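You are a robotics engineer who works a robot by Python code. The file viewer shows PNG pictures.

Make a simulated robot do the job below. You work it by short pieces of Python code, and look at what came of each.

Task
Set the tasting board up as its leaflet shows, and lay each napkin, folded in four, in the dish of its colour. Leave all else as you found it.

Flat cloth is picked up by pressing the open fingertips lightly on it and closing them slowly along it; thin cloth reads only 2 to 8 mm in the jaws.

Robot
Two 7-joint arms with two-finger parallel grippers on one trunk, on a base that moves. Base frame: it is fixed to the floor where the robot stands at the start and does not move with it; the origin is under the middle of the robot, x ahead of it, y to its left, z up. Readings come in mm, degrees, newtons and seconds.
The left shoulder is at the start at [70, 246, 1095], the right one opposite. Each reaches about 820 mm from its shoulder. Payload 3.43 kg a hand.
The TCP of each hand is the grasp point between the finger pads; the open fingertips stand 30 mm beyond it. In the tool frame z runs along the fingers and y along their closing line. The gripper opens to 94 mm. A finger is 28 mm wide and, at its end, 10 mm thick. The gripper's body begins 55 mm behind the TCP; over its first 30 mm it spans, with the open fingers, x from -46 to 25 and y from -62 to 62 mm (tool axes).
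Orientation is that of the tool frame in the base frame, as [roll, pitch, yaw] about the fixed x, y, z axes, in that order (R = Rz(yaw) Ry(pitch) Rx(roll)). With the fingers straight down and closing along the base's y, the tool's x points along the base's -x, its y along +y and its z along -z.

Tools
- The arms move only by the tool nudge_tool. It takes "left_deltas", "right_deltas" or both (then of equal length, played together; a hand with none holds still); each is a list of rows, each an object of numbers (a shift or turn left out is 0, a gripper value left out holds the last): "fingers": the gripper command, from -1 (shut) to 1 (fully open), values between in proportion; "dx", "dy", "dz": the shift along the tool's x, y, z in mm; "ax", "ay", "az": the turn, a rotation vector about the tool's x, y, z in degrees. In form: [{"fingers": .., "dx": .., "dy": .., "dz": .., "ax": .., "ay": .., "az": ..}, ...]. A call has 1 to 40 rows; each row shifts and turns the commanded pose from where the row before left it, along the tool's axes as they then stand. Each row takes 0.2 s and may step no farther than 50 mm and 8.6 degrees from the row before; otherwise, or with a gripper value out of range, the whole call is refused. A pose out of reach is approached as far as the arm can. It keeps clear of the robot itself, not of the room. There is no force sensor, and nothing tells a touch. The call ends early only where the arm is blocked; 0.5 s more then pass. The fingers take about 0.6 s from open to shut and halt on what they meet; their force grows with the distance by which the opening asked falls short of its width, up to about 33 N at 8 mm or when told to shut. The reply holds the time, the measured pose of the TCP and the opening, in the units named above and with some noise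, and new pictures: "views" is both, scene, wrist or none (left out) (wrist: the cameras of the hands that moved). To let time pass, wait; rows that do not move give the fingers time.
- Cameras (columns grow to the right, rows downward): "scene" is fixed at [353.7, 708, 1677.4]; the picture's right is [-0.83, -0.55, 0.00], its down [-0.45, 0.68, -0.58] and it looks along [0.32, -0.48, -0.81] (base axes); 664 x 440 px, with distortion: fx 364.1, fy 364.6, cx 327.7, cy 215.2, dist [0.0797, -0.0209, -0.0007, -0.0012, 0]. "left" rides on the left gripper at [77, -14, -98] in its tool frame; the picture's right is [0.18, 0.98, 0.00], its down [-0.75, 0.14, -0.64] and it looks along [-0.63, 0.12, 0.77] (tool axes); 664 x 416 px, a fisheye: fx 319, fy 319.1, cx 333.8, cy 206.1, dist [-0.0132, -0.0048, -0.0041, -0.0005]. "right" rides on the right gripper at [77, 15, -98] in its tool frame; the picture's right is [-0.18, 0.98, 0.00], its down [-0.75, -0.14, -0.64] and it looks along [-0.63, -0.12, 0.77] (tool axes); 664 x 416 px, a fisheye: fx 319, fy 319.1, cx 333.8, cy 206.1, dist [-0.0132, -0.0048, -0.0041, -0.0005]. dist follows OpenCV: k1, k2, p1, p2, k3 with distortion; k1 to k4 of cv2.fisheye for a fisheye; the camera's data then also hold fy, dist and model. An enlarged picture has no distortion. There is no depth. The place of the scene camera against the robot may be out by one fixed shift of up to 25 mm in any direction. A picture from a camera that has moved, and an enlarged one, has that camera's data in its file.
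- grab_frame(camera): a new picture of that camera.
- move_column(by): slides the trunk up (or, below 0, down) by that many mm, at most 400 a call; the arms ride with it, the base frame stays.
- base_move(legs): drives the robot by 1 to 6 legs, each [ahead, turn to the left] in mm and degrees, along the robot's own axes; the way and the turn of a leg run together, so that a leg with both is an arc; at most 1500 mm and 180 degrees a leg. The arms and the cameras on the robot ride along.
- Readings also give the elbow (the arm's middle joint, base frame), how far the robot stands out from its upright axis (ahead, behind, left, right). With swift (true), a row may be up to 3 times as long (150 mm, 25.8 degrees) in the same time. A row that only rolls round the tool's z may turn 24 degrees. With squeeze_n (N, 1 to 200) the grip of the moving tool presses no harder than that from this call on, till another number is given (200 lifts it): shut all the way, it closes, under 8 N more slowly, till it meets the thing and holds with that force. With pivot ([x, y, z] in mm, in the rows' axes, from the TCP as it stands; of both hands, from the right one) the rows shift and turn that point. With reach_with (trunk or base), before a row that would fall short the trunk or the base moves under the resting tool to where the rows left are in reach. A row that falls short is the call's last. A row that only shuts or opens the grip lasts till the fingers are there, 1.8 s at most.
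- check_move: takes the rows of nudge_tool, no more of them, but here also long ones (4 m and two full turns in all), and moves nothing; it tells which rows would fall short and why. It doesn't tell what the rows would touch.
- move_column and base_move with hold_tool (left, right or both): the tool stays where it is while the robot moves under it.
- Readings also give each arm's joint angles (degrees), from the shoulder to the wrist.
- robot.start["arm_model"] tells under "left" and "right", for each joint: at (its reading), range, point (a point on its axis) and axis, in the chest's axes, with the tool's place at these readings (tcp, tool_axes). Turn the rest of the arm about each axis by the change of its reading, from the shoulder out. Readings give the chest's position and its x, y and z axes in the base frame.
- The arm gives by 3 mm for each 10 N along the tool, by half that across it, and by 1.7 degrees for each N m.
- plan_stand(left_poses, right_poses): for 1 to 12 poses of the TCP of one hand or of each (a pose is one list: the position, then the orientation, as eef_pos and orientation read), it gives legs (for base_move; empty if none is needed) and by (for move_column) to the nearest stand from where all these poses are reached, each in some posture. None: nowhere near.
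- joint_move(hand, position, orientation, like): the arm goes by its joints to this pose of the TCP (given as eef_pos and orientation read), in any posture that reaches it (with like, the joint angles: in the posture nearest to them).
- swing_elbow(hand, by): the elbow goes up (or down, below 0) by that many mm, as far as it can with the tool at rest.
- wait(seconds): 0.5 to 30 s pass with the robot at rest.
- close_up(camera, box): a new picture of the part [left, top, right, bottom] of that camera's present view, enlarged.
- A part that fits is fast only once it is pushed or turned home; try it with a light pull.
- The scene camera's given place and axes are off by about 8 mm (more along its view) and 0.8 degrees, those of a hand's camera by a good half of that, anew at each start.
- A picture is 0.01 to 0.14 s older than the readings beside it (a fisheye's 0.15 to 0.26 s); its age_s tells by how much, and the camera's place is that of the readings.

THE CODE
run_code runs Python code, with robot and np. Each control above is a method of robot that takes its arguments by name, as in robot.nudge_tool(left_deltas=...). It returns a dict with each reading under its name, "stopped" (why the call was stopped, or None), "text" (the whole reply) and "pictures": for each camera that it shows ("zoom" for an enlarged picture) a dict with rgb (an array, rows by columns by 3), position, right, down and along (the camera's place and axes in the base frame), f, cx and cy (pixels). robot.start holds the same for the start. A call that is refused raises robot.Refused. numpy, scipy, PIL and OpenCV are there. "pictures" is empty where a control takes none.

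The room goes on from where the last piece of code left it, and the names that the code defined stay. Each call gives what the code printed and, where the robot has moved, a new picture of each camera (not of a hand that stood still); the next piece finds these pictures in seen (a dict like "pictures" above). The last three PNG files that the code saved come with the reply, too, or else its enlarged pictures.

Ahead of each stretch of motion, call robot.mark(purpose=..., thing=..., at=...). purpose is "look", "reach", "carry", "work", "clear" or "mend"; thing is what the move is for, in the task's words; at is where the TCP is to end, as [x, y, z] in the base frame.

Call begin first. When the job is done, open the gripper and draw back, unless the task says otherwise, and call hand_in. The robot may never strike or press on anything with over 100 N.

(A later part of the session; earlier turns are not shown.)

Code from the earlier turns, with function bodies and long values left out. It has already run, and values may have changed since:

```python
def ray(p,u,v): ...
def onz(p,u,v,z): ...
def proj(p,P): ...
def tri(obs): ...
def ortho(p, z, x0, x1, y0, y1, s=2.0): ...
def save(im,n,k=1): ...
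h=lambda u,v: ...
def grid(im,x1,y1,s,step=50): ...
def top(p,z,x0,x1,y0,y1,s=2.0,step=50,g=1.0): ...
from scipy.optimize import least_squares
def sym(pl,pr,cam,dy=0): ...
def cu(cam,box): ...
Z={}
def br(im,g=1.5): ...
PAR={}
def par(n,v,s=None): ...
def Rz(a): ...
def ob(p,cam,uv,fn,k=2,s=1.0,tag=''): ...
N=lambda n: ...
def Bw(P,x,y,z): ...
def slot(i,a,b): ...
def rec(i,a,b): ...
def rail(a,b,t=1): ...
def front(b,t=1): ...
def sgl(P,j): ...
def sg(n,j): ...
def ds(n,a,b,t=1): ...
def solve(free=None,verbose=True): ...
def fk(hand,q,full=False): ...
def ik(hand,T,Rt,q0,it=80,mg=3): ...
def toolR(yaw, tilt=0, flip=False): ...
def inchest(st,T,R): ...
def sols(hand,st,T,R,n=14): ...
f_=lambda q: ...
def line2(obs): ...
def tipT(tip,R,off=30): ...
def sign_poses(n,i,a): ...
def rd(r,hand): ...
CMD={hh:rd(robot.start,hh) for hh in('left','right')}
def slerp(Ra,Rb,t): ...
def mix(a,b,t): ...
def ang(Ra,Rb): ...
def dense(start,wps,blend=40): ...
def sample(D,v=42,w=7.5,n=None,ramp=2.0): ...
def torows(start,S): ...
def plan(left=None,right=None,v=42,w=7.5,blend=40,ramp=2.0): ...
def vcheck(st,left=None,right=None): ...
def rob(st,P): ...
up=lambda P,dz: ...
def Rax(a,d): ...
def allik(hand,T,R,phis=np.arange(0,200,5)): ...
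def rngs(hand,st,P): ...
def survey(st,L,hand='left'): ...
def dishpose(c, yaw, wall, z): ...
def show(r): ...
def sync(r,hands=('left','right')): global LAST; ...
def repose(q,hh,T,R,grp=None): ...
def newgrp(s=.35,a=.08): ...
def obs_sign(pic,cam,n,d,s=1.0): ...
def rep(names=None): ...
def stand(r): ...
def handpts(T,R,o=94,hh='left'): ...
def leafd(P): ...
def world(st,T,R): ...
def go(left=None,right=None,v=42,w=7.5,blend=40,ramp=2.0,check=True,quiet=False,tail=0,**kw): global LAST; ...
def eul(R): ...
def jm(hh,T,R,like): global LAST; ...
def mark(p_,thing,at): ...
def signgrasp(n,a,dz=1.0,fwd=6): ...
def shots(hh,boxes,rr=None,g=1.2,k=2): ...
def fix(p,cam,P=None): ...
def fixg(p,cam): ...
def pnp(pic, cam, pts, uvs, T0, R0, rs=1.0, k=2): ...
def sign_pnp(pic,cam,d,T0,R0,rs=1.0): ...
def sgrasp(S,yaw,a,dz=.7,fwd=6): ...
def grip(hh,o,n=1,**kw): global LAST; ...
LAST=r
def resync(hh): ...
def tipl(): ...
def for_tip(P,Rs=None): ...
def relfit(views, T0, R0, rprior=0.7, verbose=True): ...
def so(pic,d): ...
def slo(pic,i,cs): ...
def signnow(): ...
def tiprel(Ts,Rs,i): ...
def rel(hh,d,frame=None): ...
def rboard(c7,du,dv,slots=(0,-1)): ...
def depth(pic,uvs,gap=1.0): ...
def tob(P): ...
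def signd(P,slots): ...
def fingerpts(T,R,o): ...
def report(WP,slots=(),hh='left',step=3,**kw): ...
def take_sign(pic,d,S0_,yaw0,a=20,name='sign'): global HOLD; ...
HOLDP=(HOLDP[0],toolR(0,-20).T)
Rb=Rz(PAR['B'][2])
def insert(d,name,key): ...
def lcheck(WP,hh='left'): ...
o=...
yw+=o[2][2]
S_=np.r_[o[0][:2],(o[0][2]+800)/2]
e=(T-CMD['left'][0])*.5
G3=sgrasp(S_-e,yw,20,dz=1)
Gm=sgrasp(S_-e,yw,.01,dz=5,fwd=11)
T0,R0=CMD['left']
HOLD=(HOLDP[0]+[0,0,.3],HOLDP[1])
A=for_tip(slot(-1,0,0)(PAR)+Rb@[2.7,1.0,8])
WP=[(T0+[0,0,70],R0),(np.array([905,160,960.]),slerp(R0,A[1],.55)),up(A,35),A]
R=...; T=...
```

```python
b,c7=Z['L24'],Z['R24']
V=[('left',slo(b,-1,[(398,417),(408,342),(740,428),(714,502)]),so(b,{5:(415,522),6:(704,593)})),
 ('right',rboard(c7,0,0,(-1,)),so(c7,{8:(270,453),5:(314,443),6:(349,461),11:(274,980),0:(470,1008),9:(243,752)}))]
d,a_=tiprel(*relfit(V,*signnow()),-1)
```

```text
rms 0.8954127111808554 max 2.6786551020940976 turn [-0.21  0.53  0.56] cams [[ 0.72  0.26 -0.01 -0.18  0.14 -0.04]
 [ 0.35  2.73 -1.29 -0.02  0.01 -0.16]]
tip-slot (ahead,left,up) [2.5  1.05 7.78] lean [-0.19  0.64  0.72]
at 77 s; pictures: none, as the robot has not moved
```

```python
insert(np.array([2.3,.9,7.8]),'yellow sign','L25')
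```

```text
8 rows
None t 79.1 base [390.7, -107.9, -20.0] chest [391.5, -106.3, 1198.8]
  left [912.5 247.6 921. ] [180.0, 69.9, -174.3] open 78.8 err [ 1.08 -1.04  2.2 ] [-0.01  0.1   0.15] q [ 85. 118.  48. 131. -52.  52. -75.] elbow [ 519.  395. 1189.]
  right [ 738.6 -538.2 1059.6] [179.9, 39.9, -99.8] open 93.9 err [-1.4  1.8 -0.4] [-0.09  0.09  0.26] q [129.  70.  45.  98. -12. -88. -60.] elbow [ 385. -648. 1257.]
lag 2.8999999999999773
Traceback (most recent call last):
  File "code70", line 2, in <module>
    insert(np.array([2.3,.9,7.8]),'yellow sign','L25')
    ~~~~~~^^^^^^^^^^^^^^^^^^^^^^^^^^^^^^^^^^^^^^^^^^^^
  File "code59", line 6, in insert
    assert e<2.5,'blocked at the mouth'
           ^^^^^
AssertionError: blocked at the mouth
at 79 s; pictures: scene, left
```

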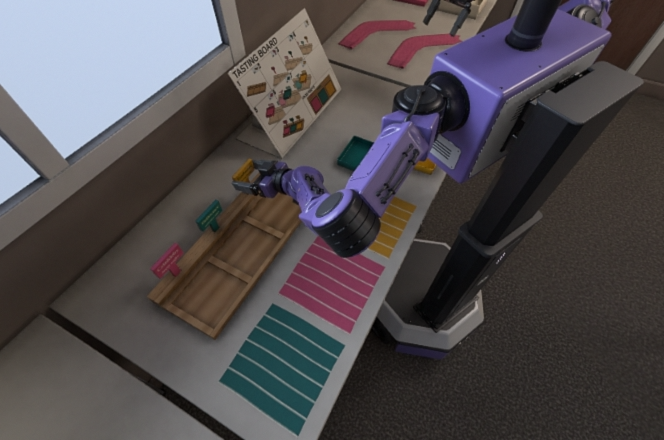

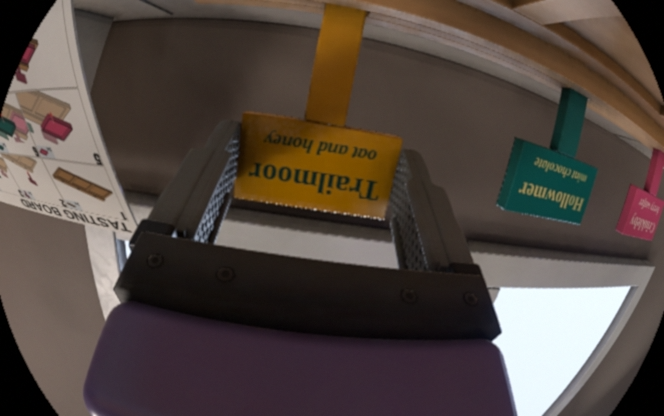

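```python
shots('left',{'L25':[290,0,420,30]},g=1.6); shots('right',{'R25':[335,170,395,230]},g=1.6)
```

```text
left given cam offset [ 77.73 -12.74 -98.33]
right given cam offset [ 77.25  14.5  -97.02]
at 79 s; pictures: L25.png, R25.png
```

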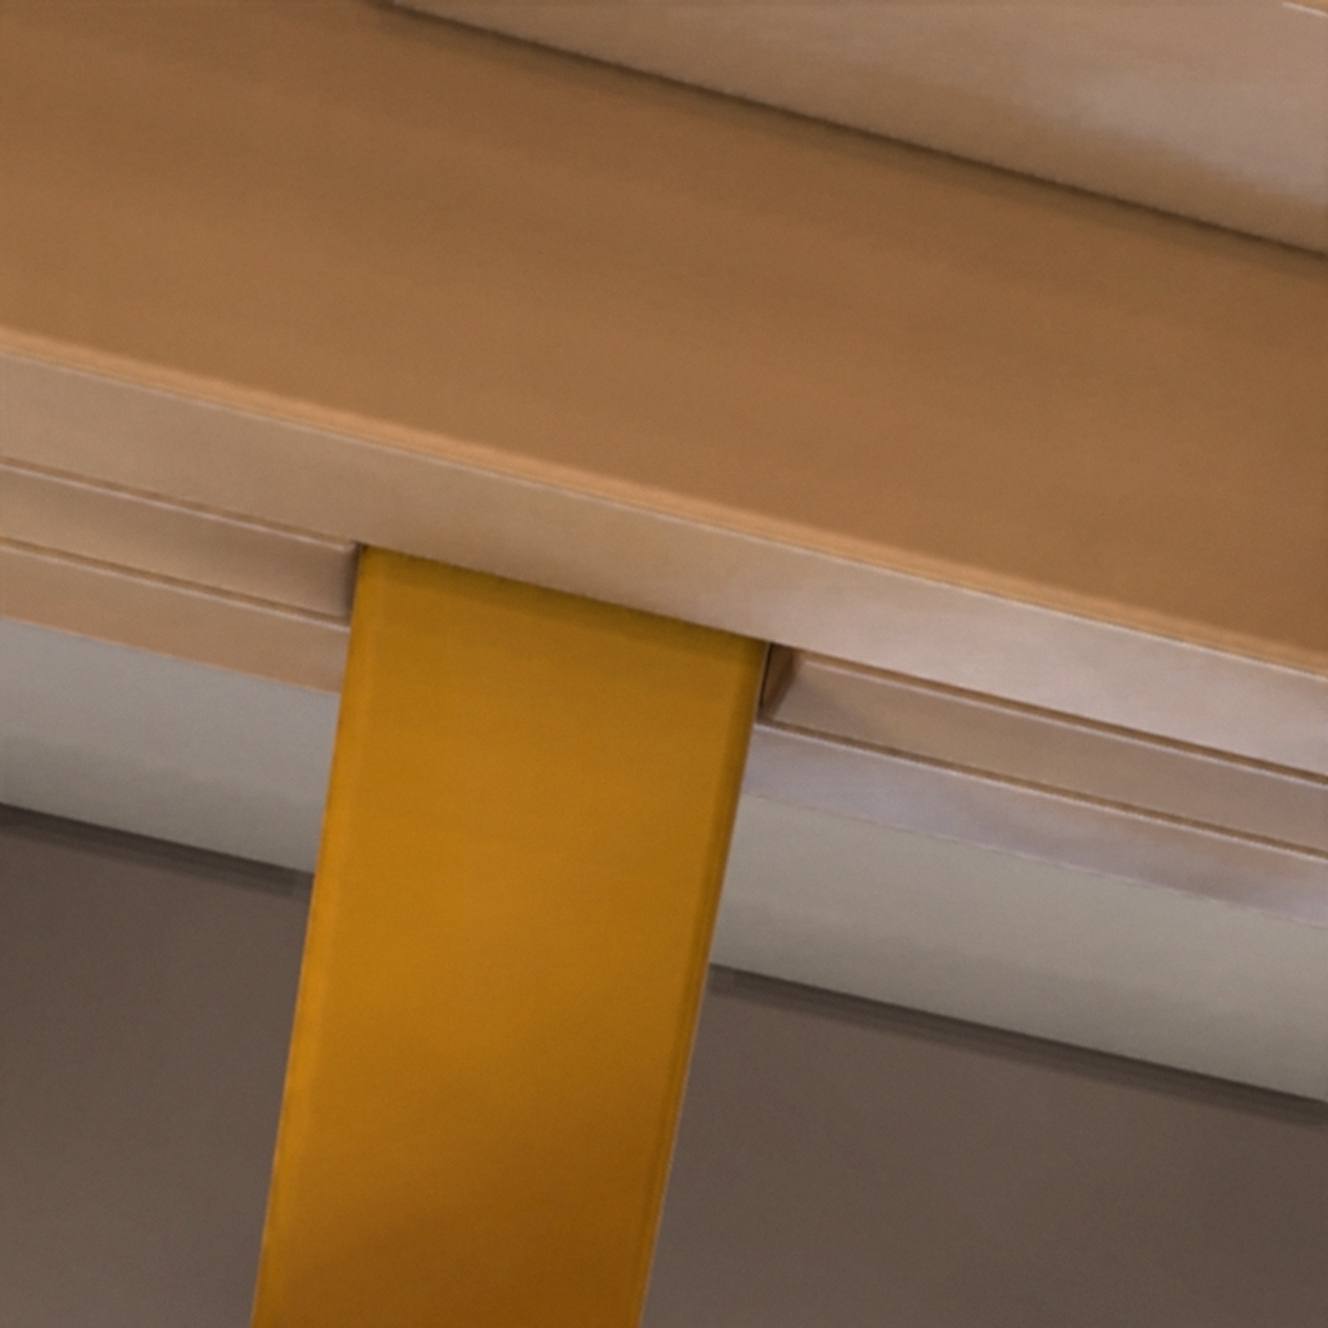

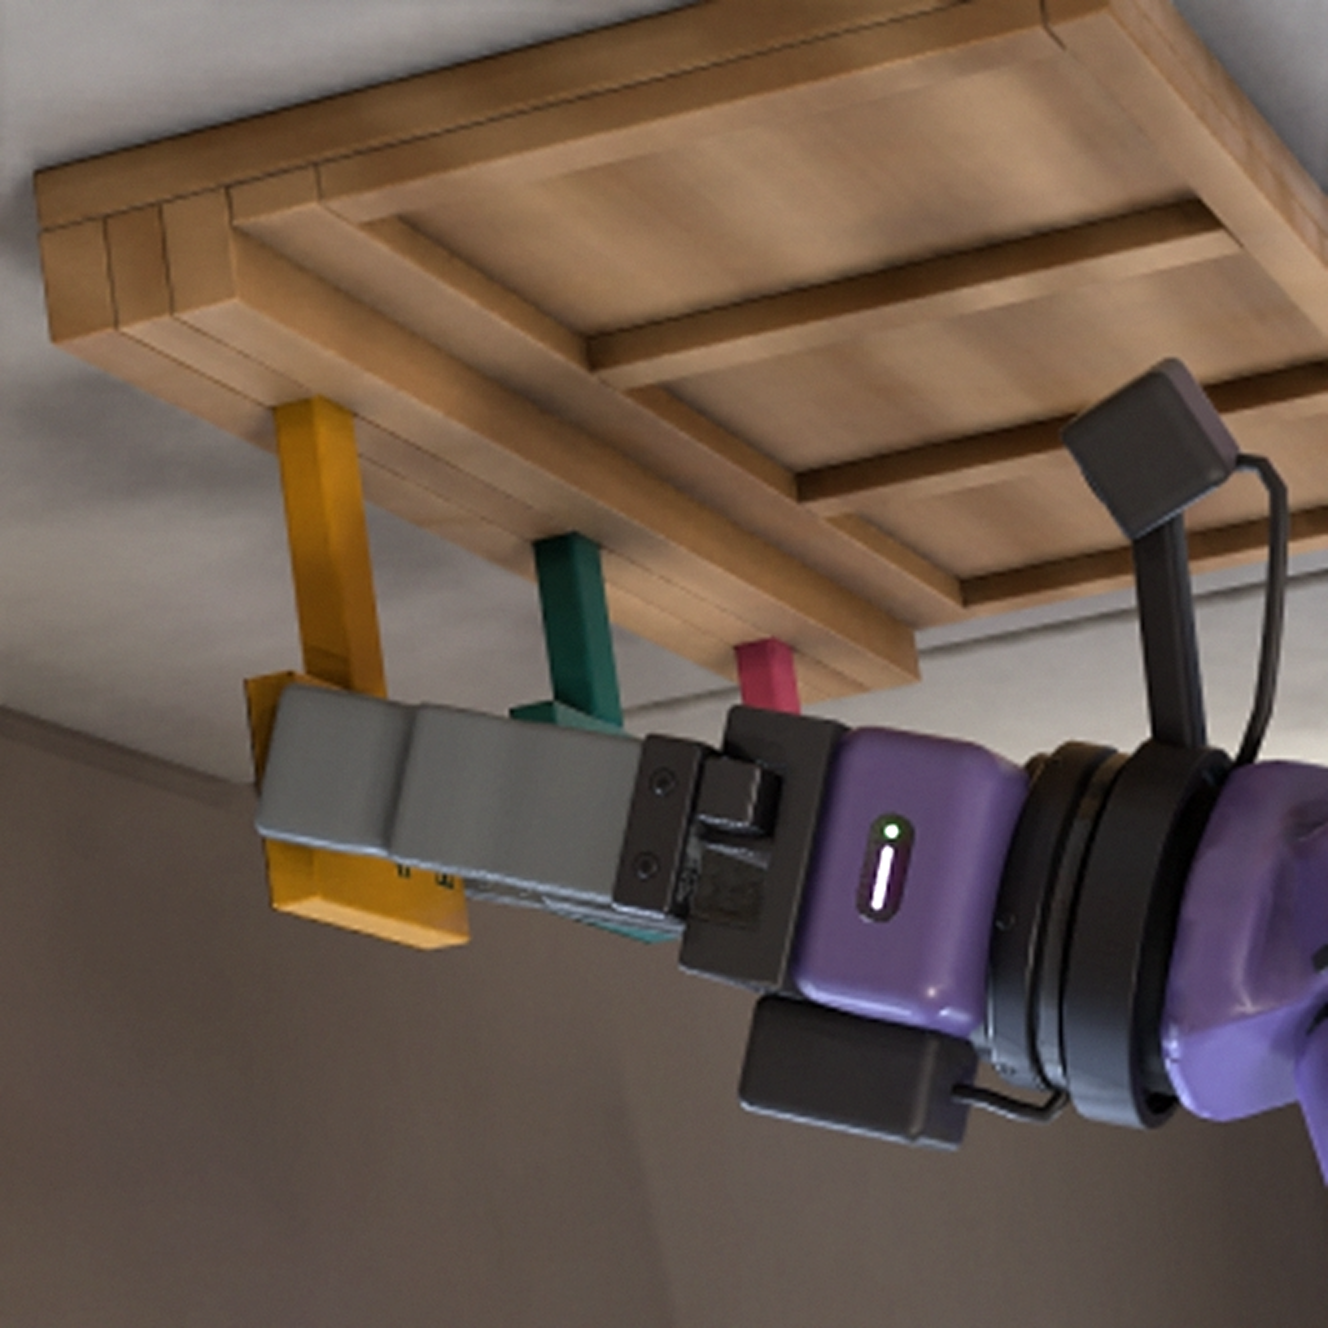

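```python
r=go(left=[rel('left',[0,0.5,-23.5])],v=6,tail=2)
shots('left',{'L26a':[200,0,450,230]},g=1.6)
r=go(left=[rel('left',[0,0,7.0])],v=4,tail=2); print(CMD['left'][0])
shots('left',{'L26b':[200,0,450,230]},g=1.6)
im=np.hstack([Z[k]['rgb'][140:230,300:450] for k in('L26a','L26b')]); save(br(im,2),'cmp.png',4)
```

```text
8 rows
None t 80.8 base [390.7, -107.9, -20.0] chest [387.7, -107.3, 1197.7]
  left [910.8 247.6 902.5] [179.4, 71.2, -174.8] open 78.9 err [-0.57 -1.54  7.2 ] [ 0.31 -1.18  0.22] q [ 87. 114.  43. 128. -58.  56. -71.] elbow [ 539.  390. 1182.]
  right [ 736.3 -540.3 1059.8] [-180.0, 40.0, -99.9] open 93.9 err [-3.7 -0.3 -0.2] [-0.  -0.   0.1] q [129.  70.  45.  98. -12. -88. -61.] elbow [ 385. -648. 1257.]
left given cam offset [ 75.99 -14.66 -98.63]
6 rows
None t 82.2 base [390.8, -107.9, -20.0] chest [391.7, -106.4, 1197.4]
  left [912.6 248.  902.5] [179.9, 70.3, -174.4] open 78.8 err [ 1.23 -1.14  0.2 ] [ 0.06 -0.3   0.15] q [ 87. 115.  44. 128. -56.  54. -72.] elbow [ 532.  392. 1182.]
  right [ 737.  -537.7 1060.5] [-180.0, 39.9, -100.0] open 93.9 err [-3.   2.3  0.5] [-0.1   0.02  0.  ] q [129.  70.  45.  98. -12. -88. -60.] elbow [ 385. -648. 1257.]
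[911.37 249.14 902.3 ]
left given cam offset [  76.36  -15.35 -100.56]
at 82 s; pictures: scene, left, L26a.png, L26b.png, cmp.png
```

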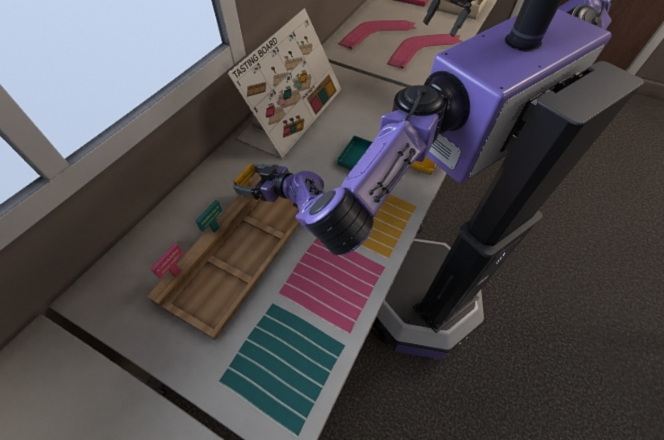

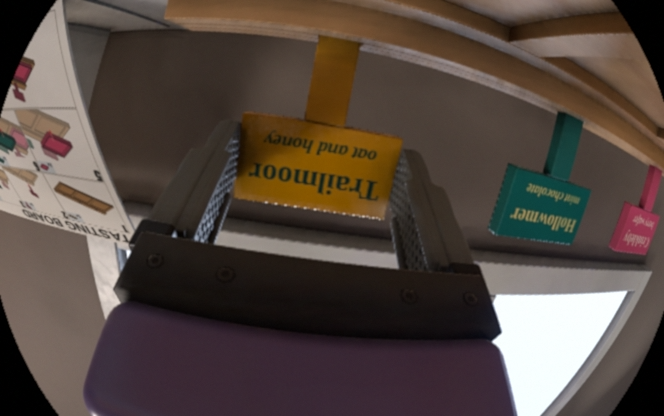

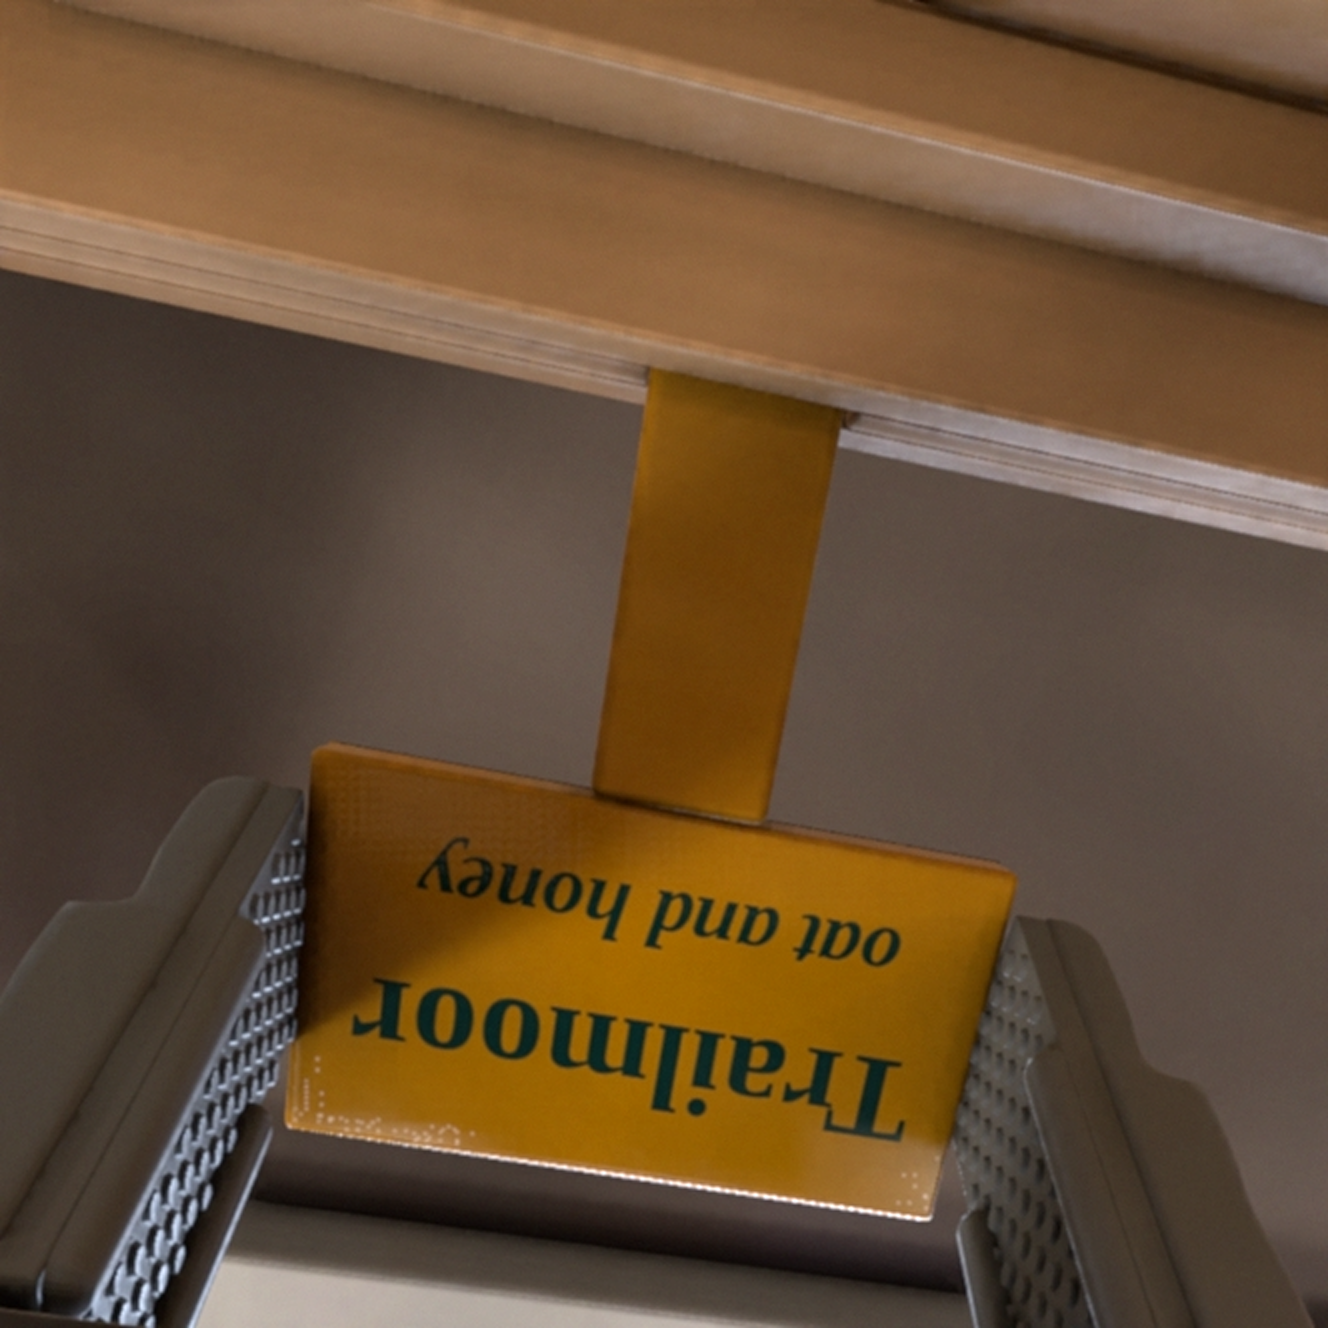

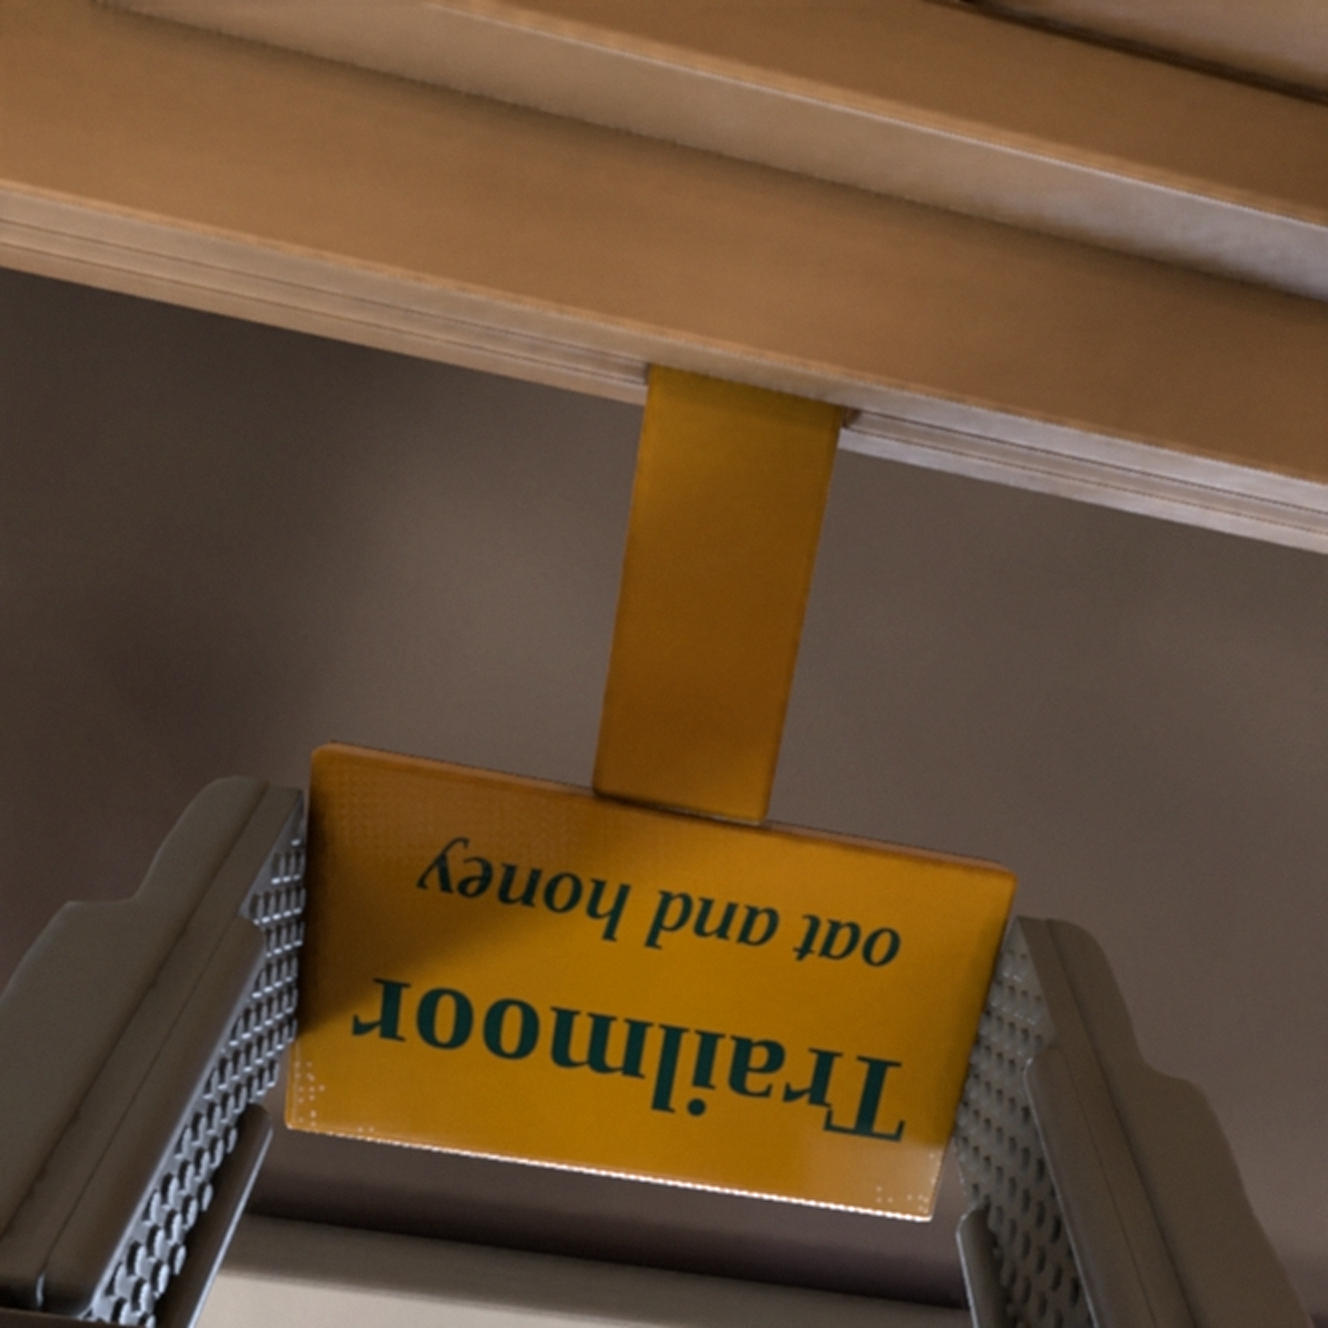

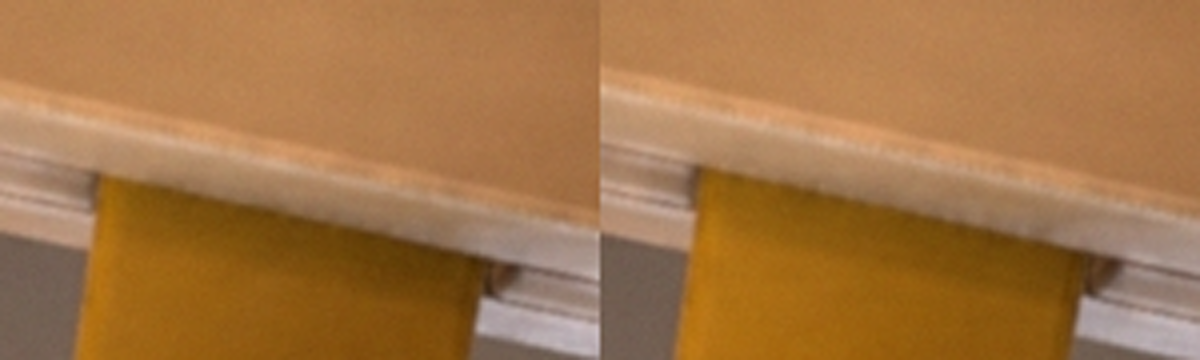

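```python
mark('clear','yellow sign',CMD['left'][0]+[-50,0,20]); r=grip('left',94)
ST=stand(LAST); BY=PAR['B'][2]; WALL=63.3
def dgrasp(c,yaw,wall,flip,z):
    # wall 0 far, 1 left, 2 near, 3 right; unflipped: the dish lies on the tool's -y side
    return np.r_[np.array(c[:2]),z]+Rz(yaw+90*wall)[:,0]*WALL, toolR(yaw+90*(wall-1)+(180 if flip else 0))
def short(st,P,hh='left'):
    s=allik(hh,*inchest(st,*P),np.arange(50,170,10)); o=''
    for sg_ in(1,-1):
        x=[a for a in s if a[1][5]*sg_>0]; o+=('%s%3d-%3d j7 %4d..%4d|'%('+-'[sg_<0],x[0][0],x[-1][0],x[0][1][6],x[-1][1][6])) if x else ' '*22+'|'
    return o+(' j4 %d'%s[0][1][3] if s else '')
for n,i in(('p',1),('t',0),('y',-1)):
    D=PAR['D'+n]; c_=rec(i,0,0)(PAR); print(n,D,c_)
    for wall in range(4): print('  pick',wall,short(ST,dgrasp(D,D[2],wall,0,885)),'  flip',short(ST,dgrasp(D,D[2],wall,1,885)))
    for wall in (1,2,3): print('  put ',wall,short(ST,dgrasp(c_,BY,wall,0,870)),'  flip',short(ST,dgrasp(c_,BY,wall,1,870)))
```

```text
None t 82.8 base [390.7, -107.9, -20.0] chest [392.0, -106.1, 1197.4]
  left [912.1 247.9 901.8] [179.9, 70.2, -174.8] open 93.7 err [ 0.73 -1.24 -0.5 ] [ 0.05 -0.2  -0.25] q [ 87. 115.  44. 128. -56.  54. -71.] elbow [ 529.  392. 1186.]
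  right [ 737.3 -537.4 1060.4] [-180.0, 39.9, -100.0] open 93.9 err [-2.7  2.6  0.4] [-0.1   0.02  0.  ] q [129.  70.  45.  98. -12. -88. -60.] elbow [ 385. -648. 1257.]
p [ 678.16 -405.35    7.6 ] [808.44 542.36 819.  ]
  pick 0 + 50- 90 j7  147.. 169|- 50-130 j7   50..  32| j4 67   flip + 50-130 j7  -32..  -5|- 50-130 j7 -129..-147| j4 67
  pick 1 + 50-140 j7 -113.. -76|- 50-140 j7  159.. 131| j4 91   flip + 50-140 j7   66.. 103|- 50-140 j7  -20.. -47| j4 91
  pick 2 + 50-100 j7  -17..   8|- 50-100 j7 -112..-120| j4 73   flip + 50-100 j7  162..-171|- 50-100 j7   67..  59| j4 73
  pick 3                       |                      |   flip                       |                      |
  put  1 + 50- 90 j7  104.. 120|- 50- 90 j7    0..  -3| j4 53   flip + 50- 90 j7  -75.. -59|                      | j4 53
  put  2 + 50- 80 j7 -163..-141|- 50- 80 j7  104.. 100| j4 85   flip + 50- 80 j7   16..  38|- 50- 80 j7  -75.. -79| j4 85
  put  3 + 50- 80 j7  -62.. -39|- 50- 80 j7 -153..-156| j4 89   flip + 50- 80 j7  117.. 140|- 50- 80 j7   26..  23| j4 89
t [745.21 -87.12   6.84] [823.08 391.59 819.  ]
  pick 0 + 50-110 j7  120.. 171|- 50-160 j7   44..   5| j4 124   flip + 50-160 j7  -59..  -7|- 50-150 j7 -135..-163| j4 124
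  pick 1 + 60-160 j7 -133.. -62|- 60-160 j7  133.. 127| j4 141   flip + 60-160 j7   46.. 117|- 60-160 j7  -46.. -52| j4 141
  pick 2 + 50-160 j7  -35..  44|- 50-160 j7 -113..-124| j4 140   flip + 50-160 j7  144..-135|- 50-160 j7   66..  55| j4 140
  pick 3 + 50-160 j7   46..  96|- 50-160 j7  -30.. -70| j4 123   flip + 50-160 j7 -133.. -83|- 50-160 j7  149.. 109| j4 123
  put  1 + 50- 80 j7  120.. 144|- 50- 80 j7   31..  27| j4 94   flip + 50- 80 j7  -59.. -35|- 50- 80 j7 -148..-152| j4 94
  put  2 + 50- 70 j7 -146..-125|- 50- 70 j7  130.. 127| j4 115   flip + 50- 70 j7   33..  54|- 50- 70 j7  -49.. -52| j4 115
  put  3 + 50-160 j7  -42..   0|- 50-160 j7 -126..-165| j4 113   flip + 50- 80 j7  137.. 166|- 50-160 j7   54..  14| j4 113
y [ 597.49 -204.52    7.01] [837.72 240.82 819.  ]
  pick 0 + 50-160 j7  155..-152|- 50-160 j7   78..  40| j4 124   flip + 50-160 j7  -24..  27|- 50-160 j7 -101..-139| j4 124
  pick 1 + 50-160 j7 -100.. -23|-150-160 j7  170.. 166| j4 139   flip + 50-160 j7   79.. 156|- 50-160 j7    0.. -13| j4 139
  pick 2 + 50-140 j7   -1..  58|- 50-140 j7  -78.. -98| j4 126   flip + 60-140 j7 -168..-121|- 50-140 j7  101..  81| j4 126
  pick 3 + 50-150 j7   75.. 122|- 50-150 j7   -3.. -37| j4 113   flip + 50-150 j7 -104.. -57|- 80-150 j7  170.. 142| j4 113
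  put  1 + 50- 80 j7  141.. 170|- 50-160 j7   58..  20| j4 116   flip + 50-160 j7  -38..   6|- 50-160 j7 -121..-159| j4 116
  put  2 + 50-160 j7 -119.. -46|- 50-160 j7  157.. 144| j4 133   flip + 50-160 j7   60.. 133|- 50-160 j7  -22.. -35| j4 133
  put  3 + 90-160 j7   22..  40|- 90-160 j7 -102..-127| j4 125   flip + 90-160 j7 -157..-139|- 90-160 j7   77..  52| j4 125
at 83 s; pictures: scene, left
```

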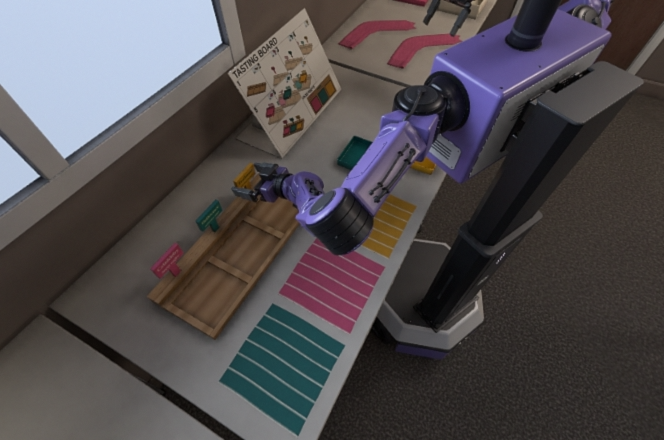

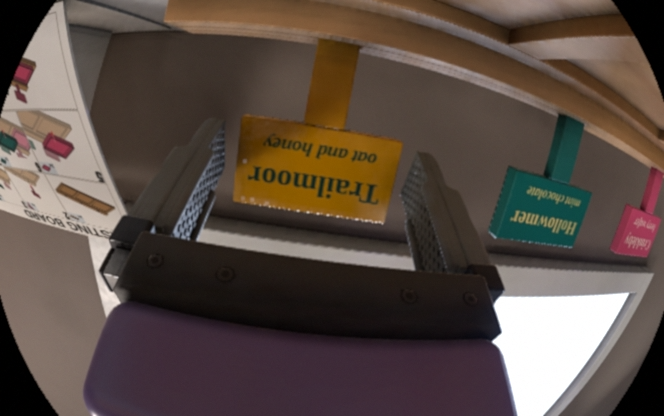

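```python
T0,R0=CMD['left']; D=PAR['Dp']; c_=rec(1,0,0)(PAR)
def via(P,yaw,tilt=0): return (np.array(P,float),toolR(yaw,tilt))
back=(T0-R0[:,2]*50+[0,0,10],R0)
for nm,Gp,Pp,mid,mid2 in [('1f-1f',dgrasp(D,D[2],1,1,842),dgrasp(c_,BY,1,1,853),[via([880,100,925],30,25),via([830,-120,915],110,0)],[via([810,-130,905],187),via([845,150,905],186),via([800,400,905],186)]),
                  ('2-3',dgrasp(D,D[2],2,0,842),dgrasp(c_,BY,3,0,853),[via([880,100,925],20,25),via([800,-150,915],60,0)],[via([780,-200,905],130),via([845,100,905],170)])]:
    seq=[back]+mid+[up(Gp,50),Gp,up(Gp,55)]+mid2+[up(Pp,45),Pp]
    print(nm,lcheck(seq))
```

```text
1f-1f left hand would fall short: row 2 (row 2: joint 4 at its end (1 is at the shoulder); short by 106.0 mm and 37.0 degrees; another posture of the arm reaches the last pose; with reach_with the robot looks for a place from which the rows are in reach)
2-3 left hand would fall short: row 2, 3, 4, 5, 6 (row 2: joint 4 at its end (1 is at the shoulder); short by 103.0 mm and 33.0 degrees; another posture of the arm reaches the last pose; with reach_with the robot looks for a place from which the rows are in reach)
at 83 s; pictures: scene
```

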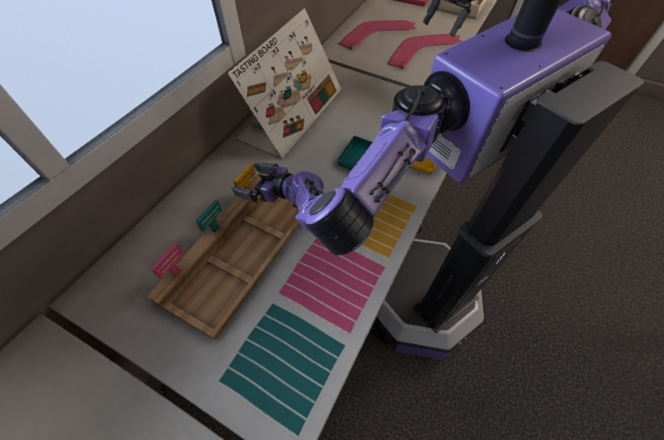

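```python
Gp=dgrasp(D,D[2],1,1,842); Pp=dgrasp(c_,BY,1,1,853)
WP=[back,via([875,190,912],10,22),via([875,30,905],45,0),via([810,-170,905],120,0),(Gp[0]+[0,0,60],Gp[1],40),(Gp[0]+[0,0,28],Gp[1],40)]
report(WP,[-1,0,1],blend=40,ramp=3,w=8,step=2)
seq=[w[:2] for w in WP]+[Gp,up(Gp,55),via([810,-130,905],187),via([845,150,905],186),via([800,400,905],186),up(Pp,45),Pp]
print(lcheck(seq))
```

```text
33 every row is in reach
   [903. 248. 907.] leaf 146 low 855 signs 5.8
   [868. 237. 926.] leaf 162 low 891 signs 36.5
   [869. 219. 921.] leaf 146 low 890 signs 38.9
   [873. 200. 916.] leaf 129 low 882 signs 42.6
   [875. 160. 911.] leaf 101 low 877 signs 55.7
   [875.  99. 908.] leaf 82 low 874 signs 90.3
   [873.  39. 906.] leaf 80 low 875 signs 130.9
   [862.  -9. 905.] leaf 86 low 875 signs 187.6
   [849. -51. 905.] leaf 97 low 875 signs 237.1
   [835. -93. 905.] leaf 113 low 875 signs 263.2
   [ 821. -135.  905.] leaf 127 low 875 signs 295.5
   [ 802. -177.  905.] leaf 150 low 875 signs 336.2
   [ 772. -217.  904.] leaf 189 low 874 signs 388.1
   [ 739. -257.  903.] leaf 234 low 873 signs 448.9
   [ 706. -298.  903.] leaf 275 low 873 signs 494.5
   [ 675. -336.  897.] leaf 307 low 867 signs 542.2
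   [ 670. -343.  870.] leaf 298 low 840 signs 542.6
every row is in reach
at 83 s; pictures: scene
```

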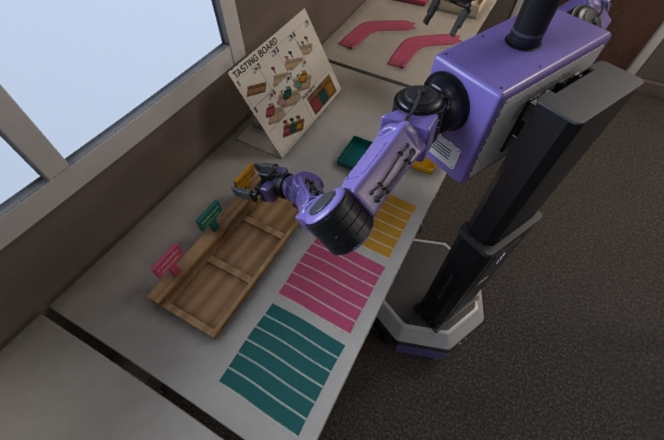

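```python
mark('reach','pink dish',Gp[0]); r=go(left=WP,blend=40,ramp=3,w=8,tail=2)
shots('left',{'L27':[60,0,620,300]},g=1.2)
```

```text
35 rows
None t 90.8 base [390.7, -107.9, -20.0] chest [392.4, -106.8, 1200.8]
  left [ 670.  -341.5  867.5] [-179.9, -0.2, 7.5] open 40.2 err [ 0.21  1.11 -2.5 ] [ 0.13 -0.19 -0.1 ] q [ 48.  -3. 102.  90.   2. 126.  67.] elbow [ 730.  -17. 1012.]
  right [ 737.3 -537.8 1060.2] [-180.0, 39.9, -100.0] open 93.9 err [-2.7  2.2  0.2] [-0.1   0.02  0.  ] q [128.  70.  45.  98. -12. -88. -61.] elbow [ 385. -648. 1262.]
left given cam offset [ 74.72 -14.28 -96.42]
at 91 s; pictures: scene, left, L27.png
```

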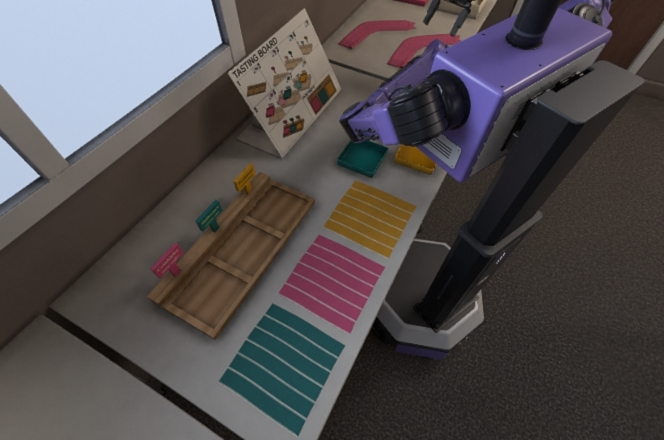

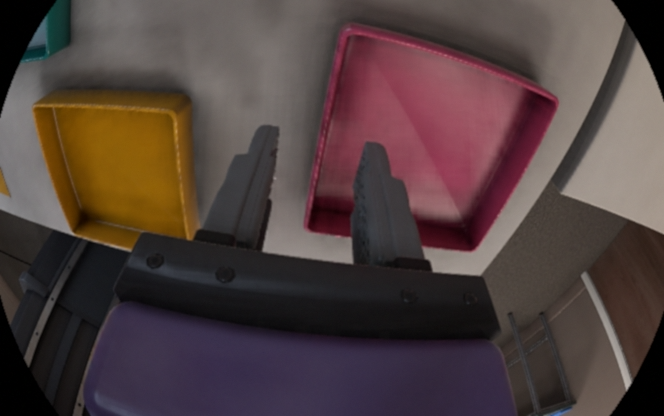

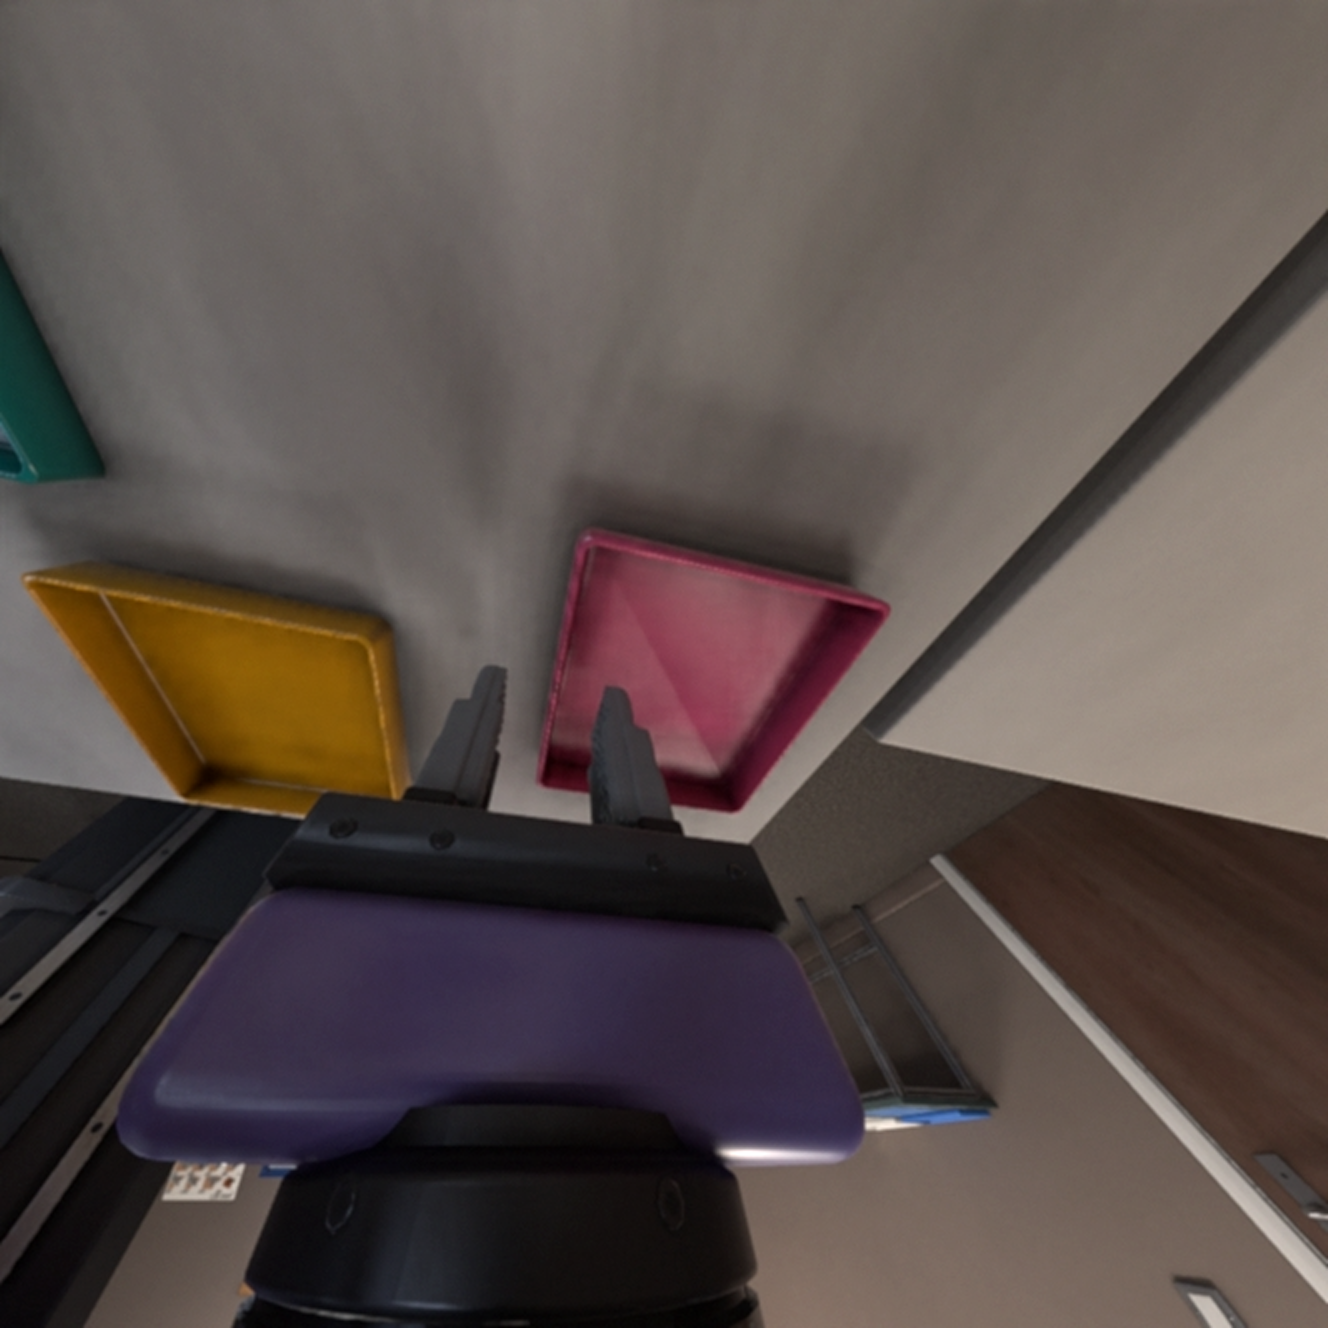

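```python
shots('left',{'L27':[295,15,565,260]},g=1.4)
```

```text
left given cam offset [ 74.72 -14.28 -96.42]
at 91 s; pictures: L27.png
```

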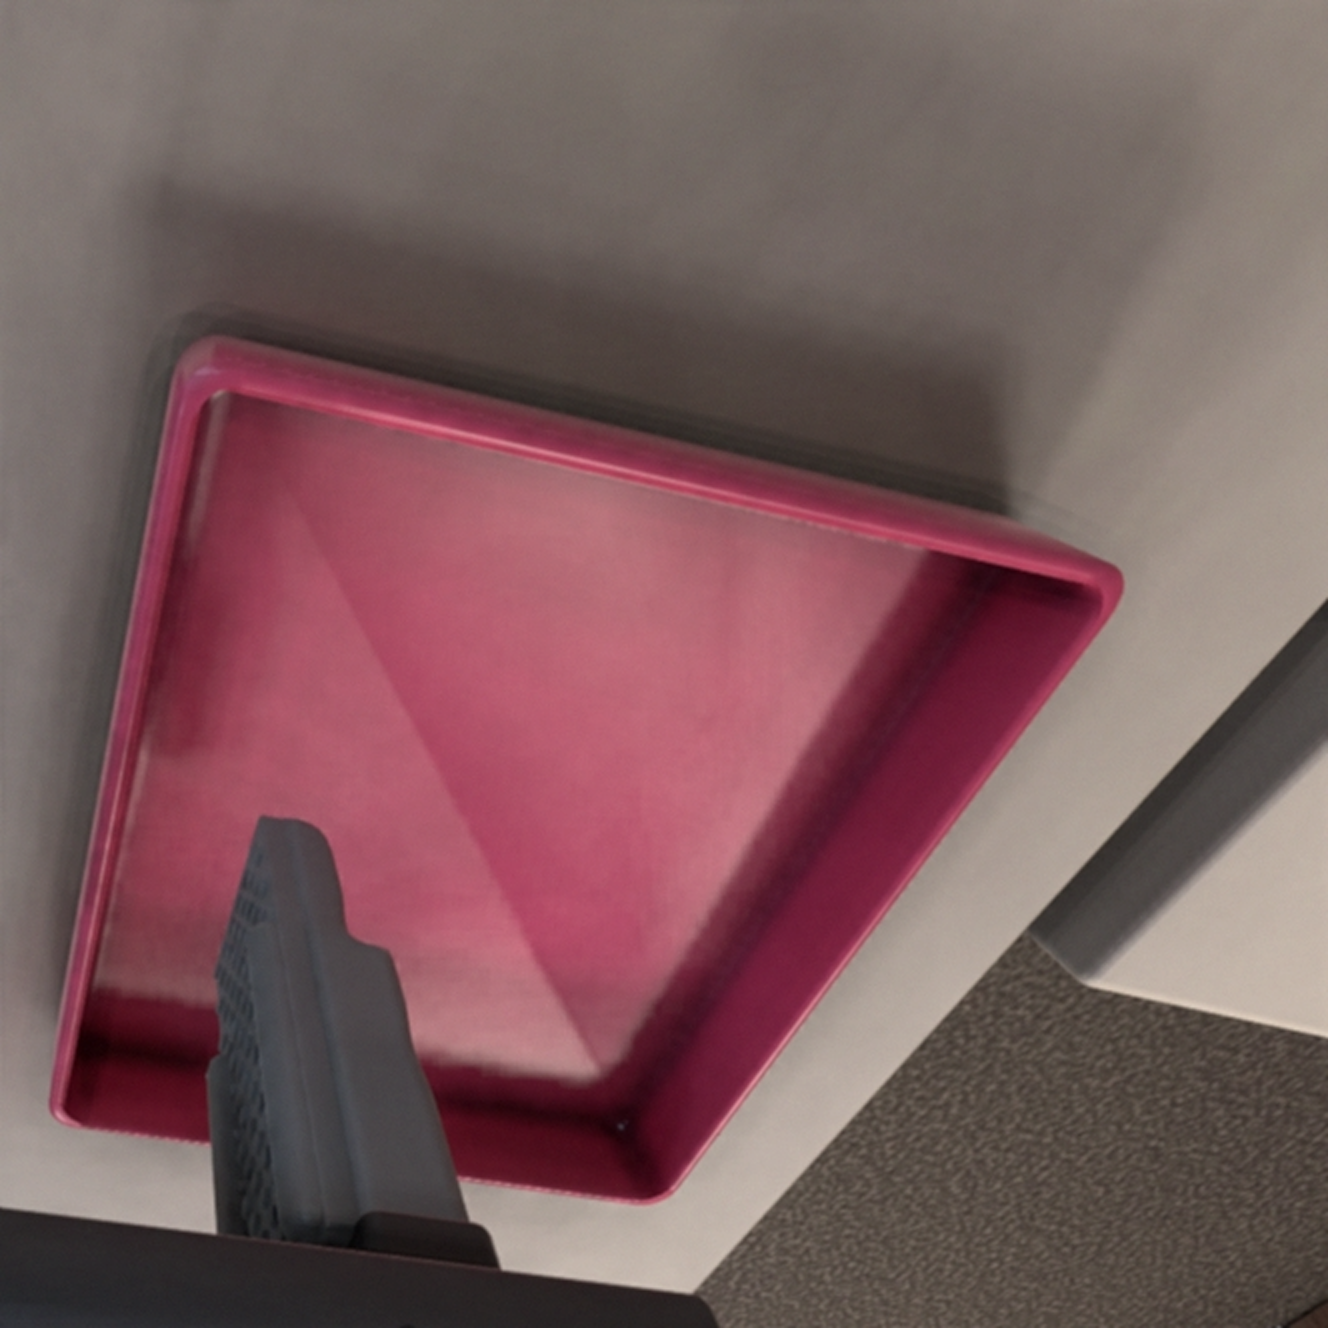

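```python
DS=[64.7,2.8,24.6]
def dishfit(pic,cam,edges,c0,yaw0,z0,free=False,zs=1.5):
    # edges: (wall, 'o'uter/'i'nner, top 1/bottom 0, [uv...])
    q=fix(pic,cam)
    def f(x):
        S,t,Hh=x[4:7]; r=[(x[3]-z0)/zs*.3]+list((x[4:7]-DS)/(np.array([1,1,.5]) if free else .01)*.3)
        for w,io,tp,uvs in edges:
            for uv in uvs: r.append((onz(q,*h(*uv),x[3]+Hh*tp)-np.r_[x[:2],0])@Rz(x[2]+90*w)[:,0]-(S-t*(io=='i')))
        return np.array(r)
    s=least_squares(f,np.r_[c0[:2],yaw0,z0,DS]); print('dish',s.x,'res',np.abs(s.fun[4:]).max()); return s.x
x=dishfit(Z['L27'],'left',[(1,'o',1,[(168,400),(54,1085)]),(1,'i',1,[(199,420),(68,1090)]),(0,'i',1,[(260,398),(900,543)]),(0,'o',0,[(240,337),(1000,515)]),(3,'o',1,[(1100,632),(700,1160)]),(2,'o',1,[(100,1131),(620,1202)])],D,D[2],800,True)
```

```text
dish [ 677.55 -405.06    7.65  800.02   64.69    3.14   24.48] res 0.785043701567318
at 91 s; pictures: none, as the robot has not moved
```

```python
DS=[64.7,3.0,24.5]; WALL=63.2
def take_dish(x,wall,flip):
    global DH
    T,R=rd(LAST,'left'); e=(T-CMD['left'][0])*.5; G=dgrasp(x,x[2],wall,flip,(x[3]+800)/2+42); print('move',G[0]-T)
    r=go(left=[(G[0]-e,G[1],24)],v=9,tail=1); assert abs(rd(r,'left')[0][2]-G[0][2])<3
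    r=grip('left',0); Tg,Rg=rd(r,'left'); DH=(Rg.T@(np.r_[x[:2],(x[3]+800)/2]-Tg),Rg.T@Rz(x[2])); print(DH[0])
take_dish(x,1,1)
shots('left',{'L28':[290,0,620,260]},g=1.4)
```

```text
move [ -0.87  -0.92 -25.49]
6 rows
None t 92.7 base [390.7, -107.9, -20.0] chest [392.4, -106.9, 1200.8]
  left [ 668.3 -342.6  840. ] [-179.8, -0.2, 7.4] open 23.9 err [-0.72  0.38 -3.26] [ 0.22 -0.17 -0.25] q [ 45.  -4. 101.  87.   2. 122.  68.] elbow [ 718.  -13. 1003.]
  right [ 737.2 -537.8 1060.1] [-180.0, 39.9, -100.0] open 93.9 err [-2.8  2.2  0.1] [-0.1   0.02  0.  ] q [128.  70.  45.  98. -12. -88. -61.] elbow [ 385. -648. 1262.]
None t 93.3 base [390.7, -107.9, -20.0] chest [392.4, -106.8, 1200.8]
  left [ 668.5 -343.   839.9] [-179.8, -0.2, 7.4] open 2.5 err [-0.52 -0.02 -3.36] [ 0.22 -0.17 -0.25] q [ 45.  -4. 101.  87.   2. 122.  68.] elbow [ 718.  -13. 1003.]
  right [ 737.3 -537.7 1060.1] [-180.0, 39.9, -100.0] open 93.9 err [-2.7  2.3  0.1] [-0.1   0.02  0.  ] q [128.  70.  45.  98. -12. -88. -61.] elbow [ 385. -648. 1262.]
[ 0.84 62.85 39.67]
left given cam offset [ 76.33 -13.97 -98.79]
at 93 s; pictures: scene, left, L28.png
```

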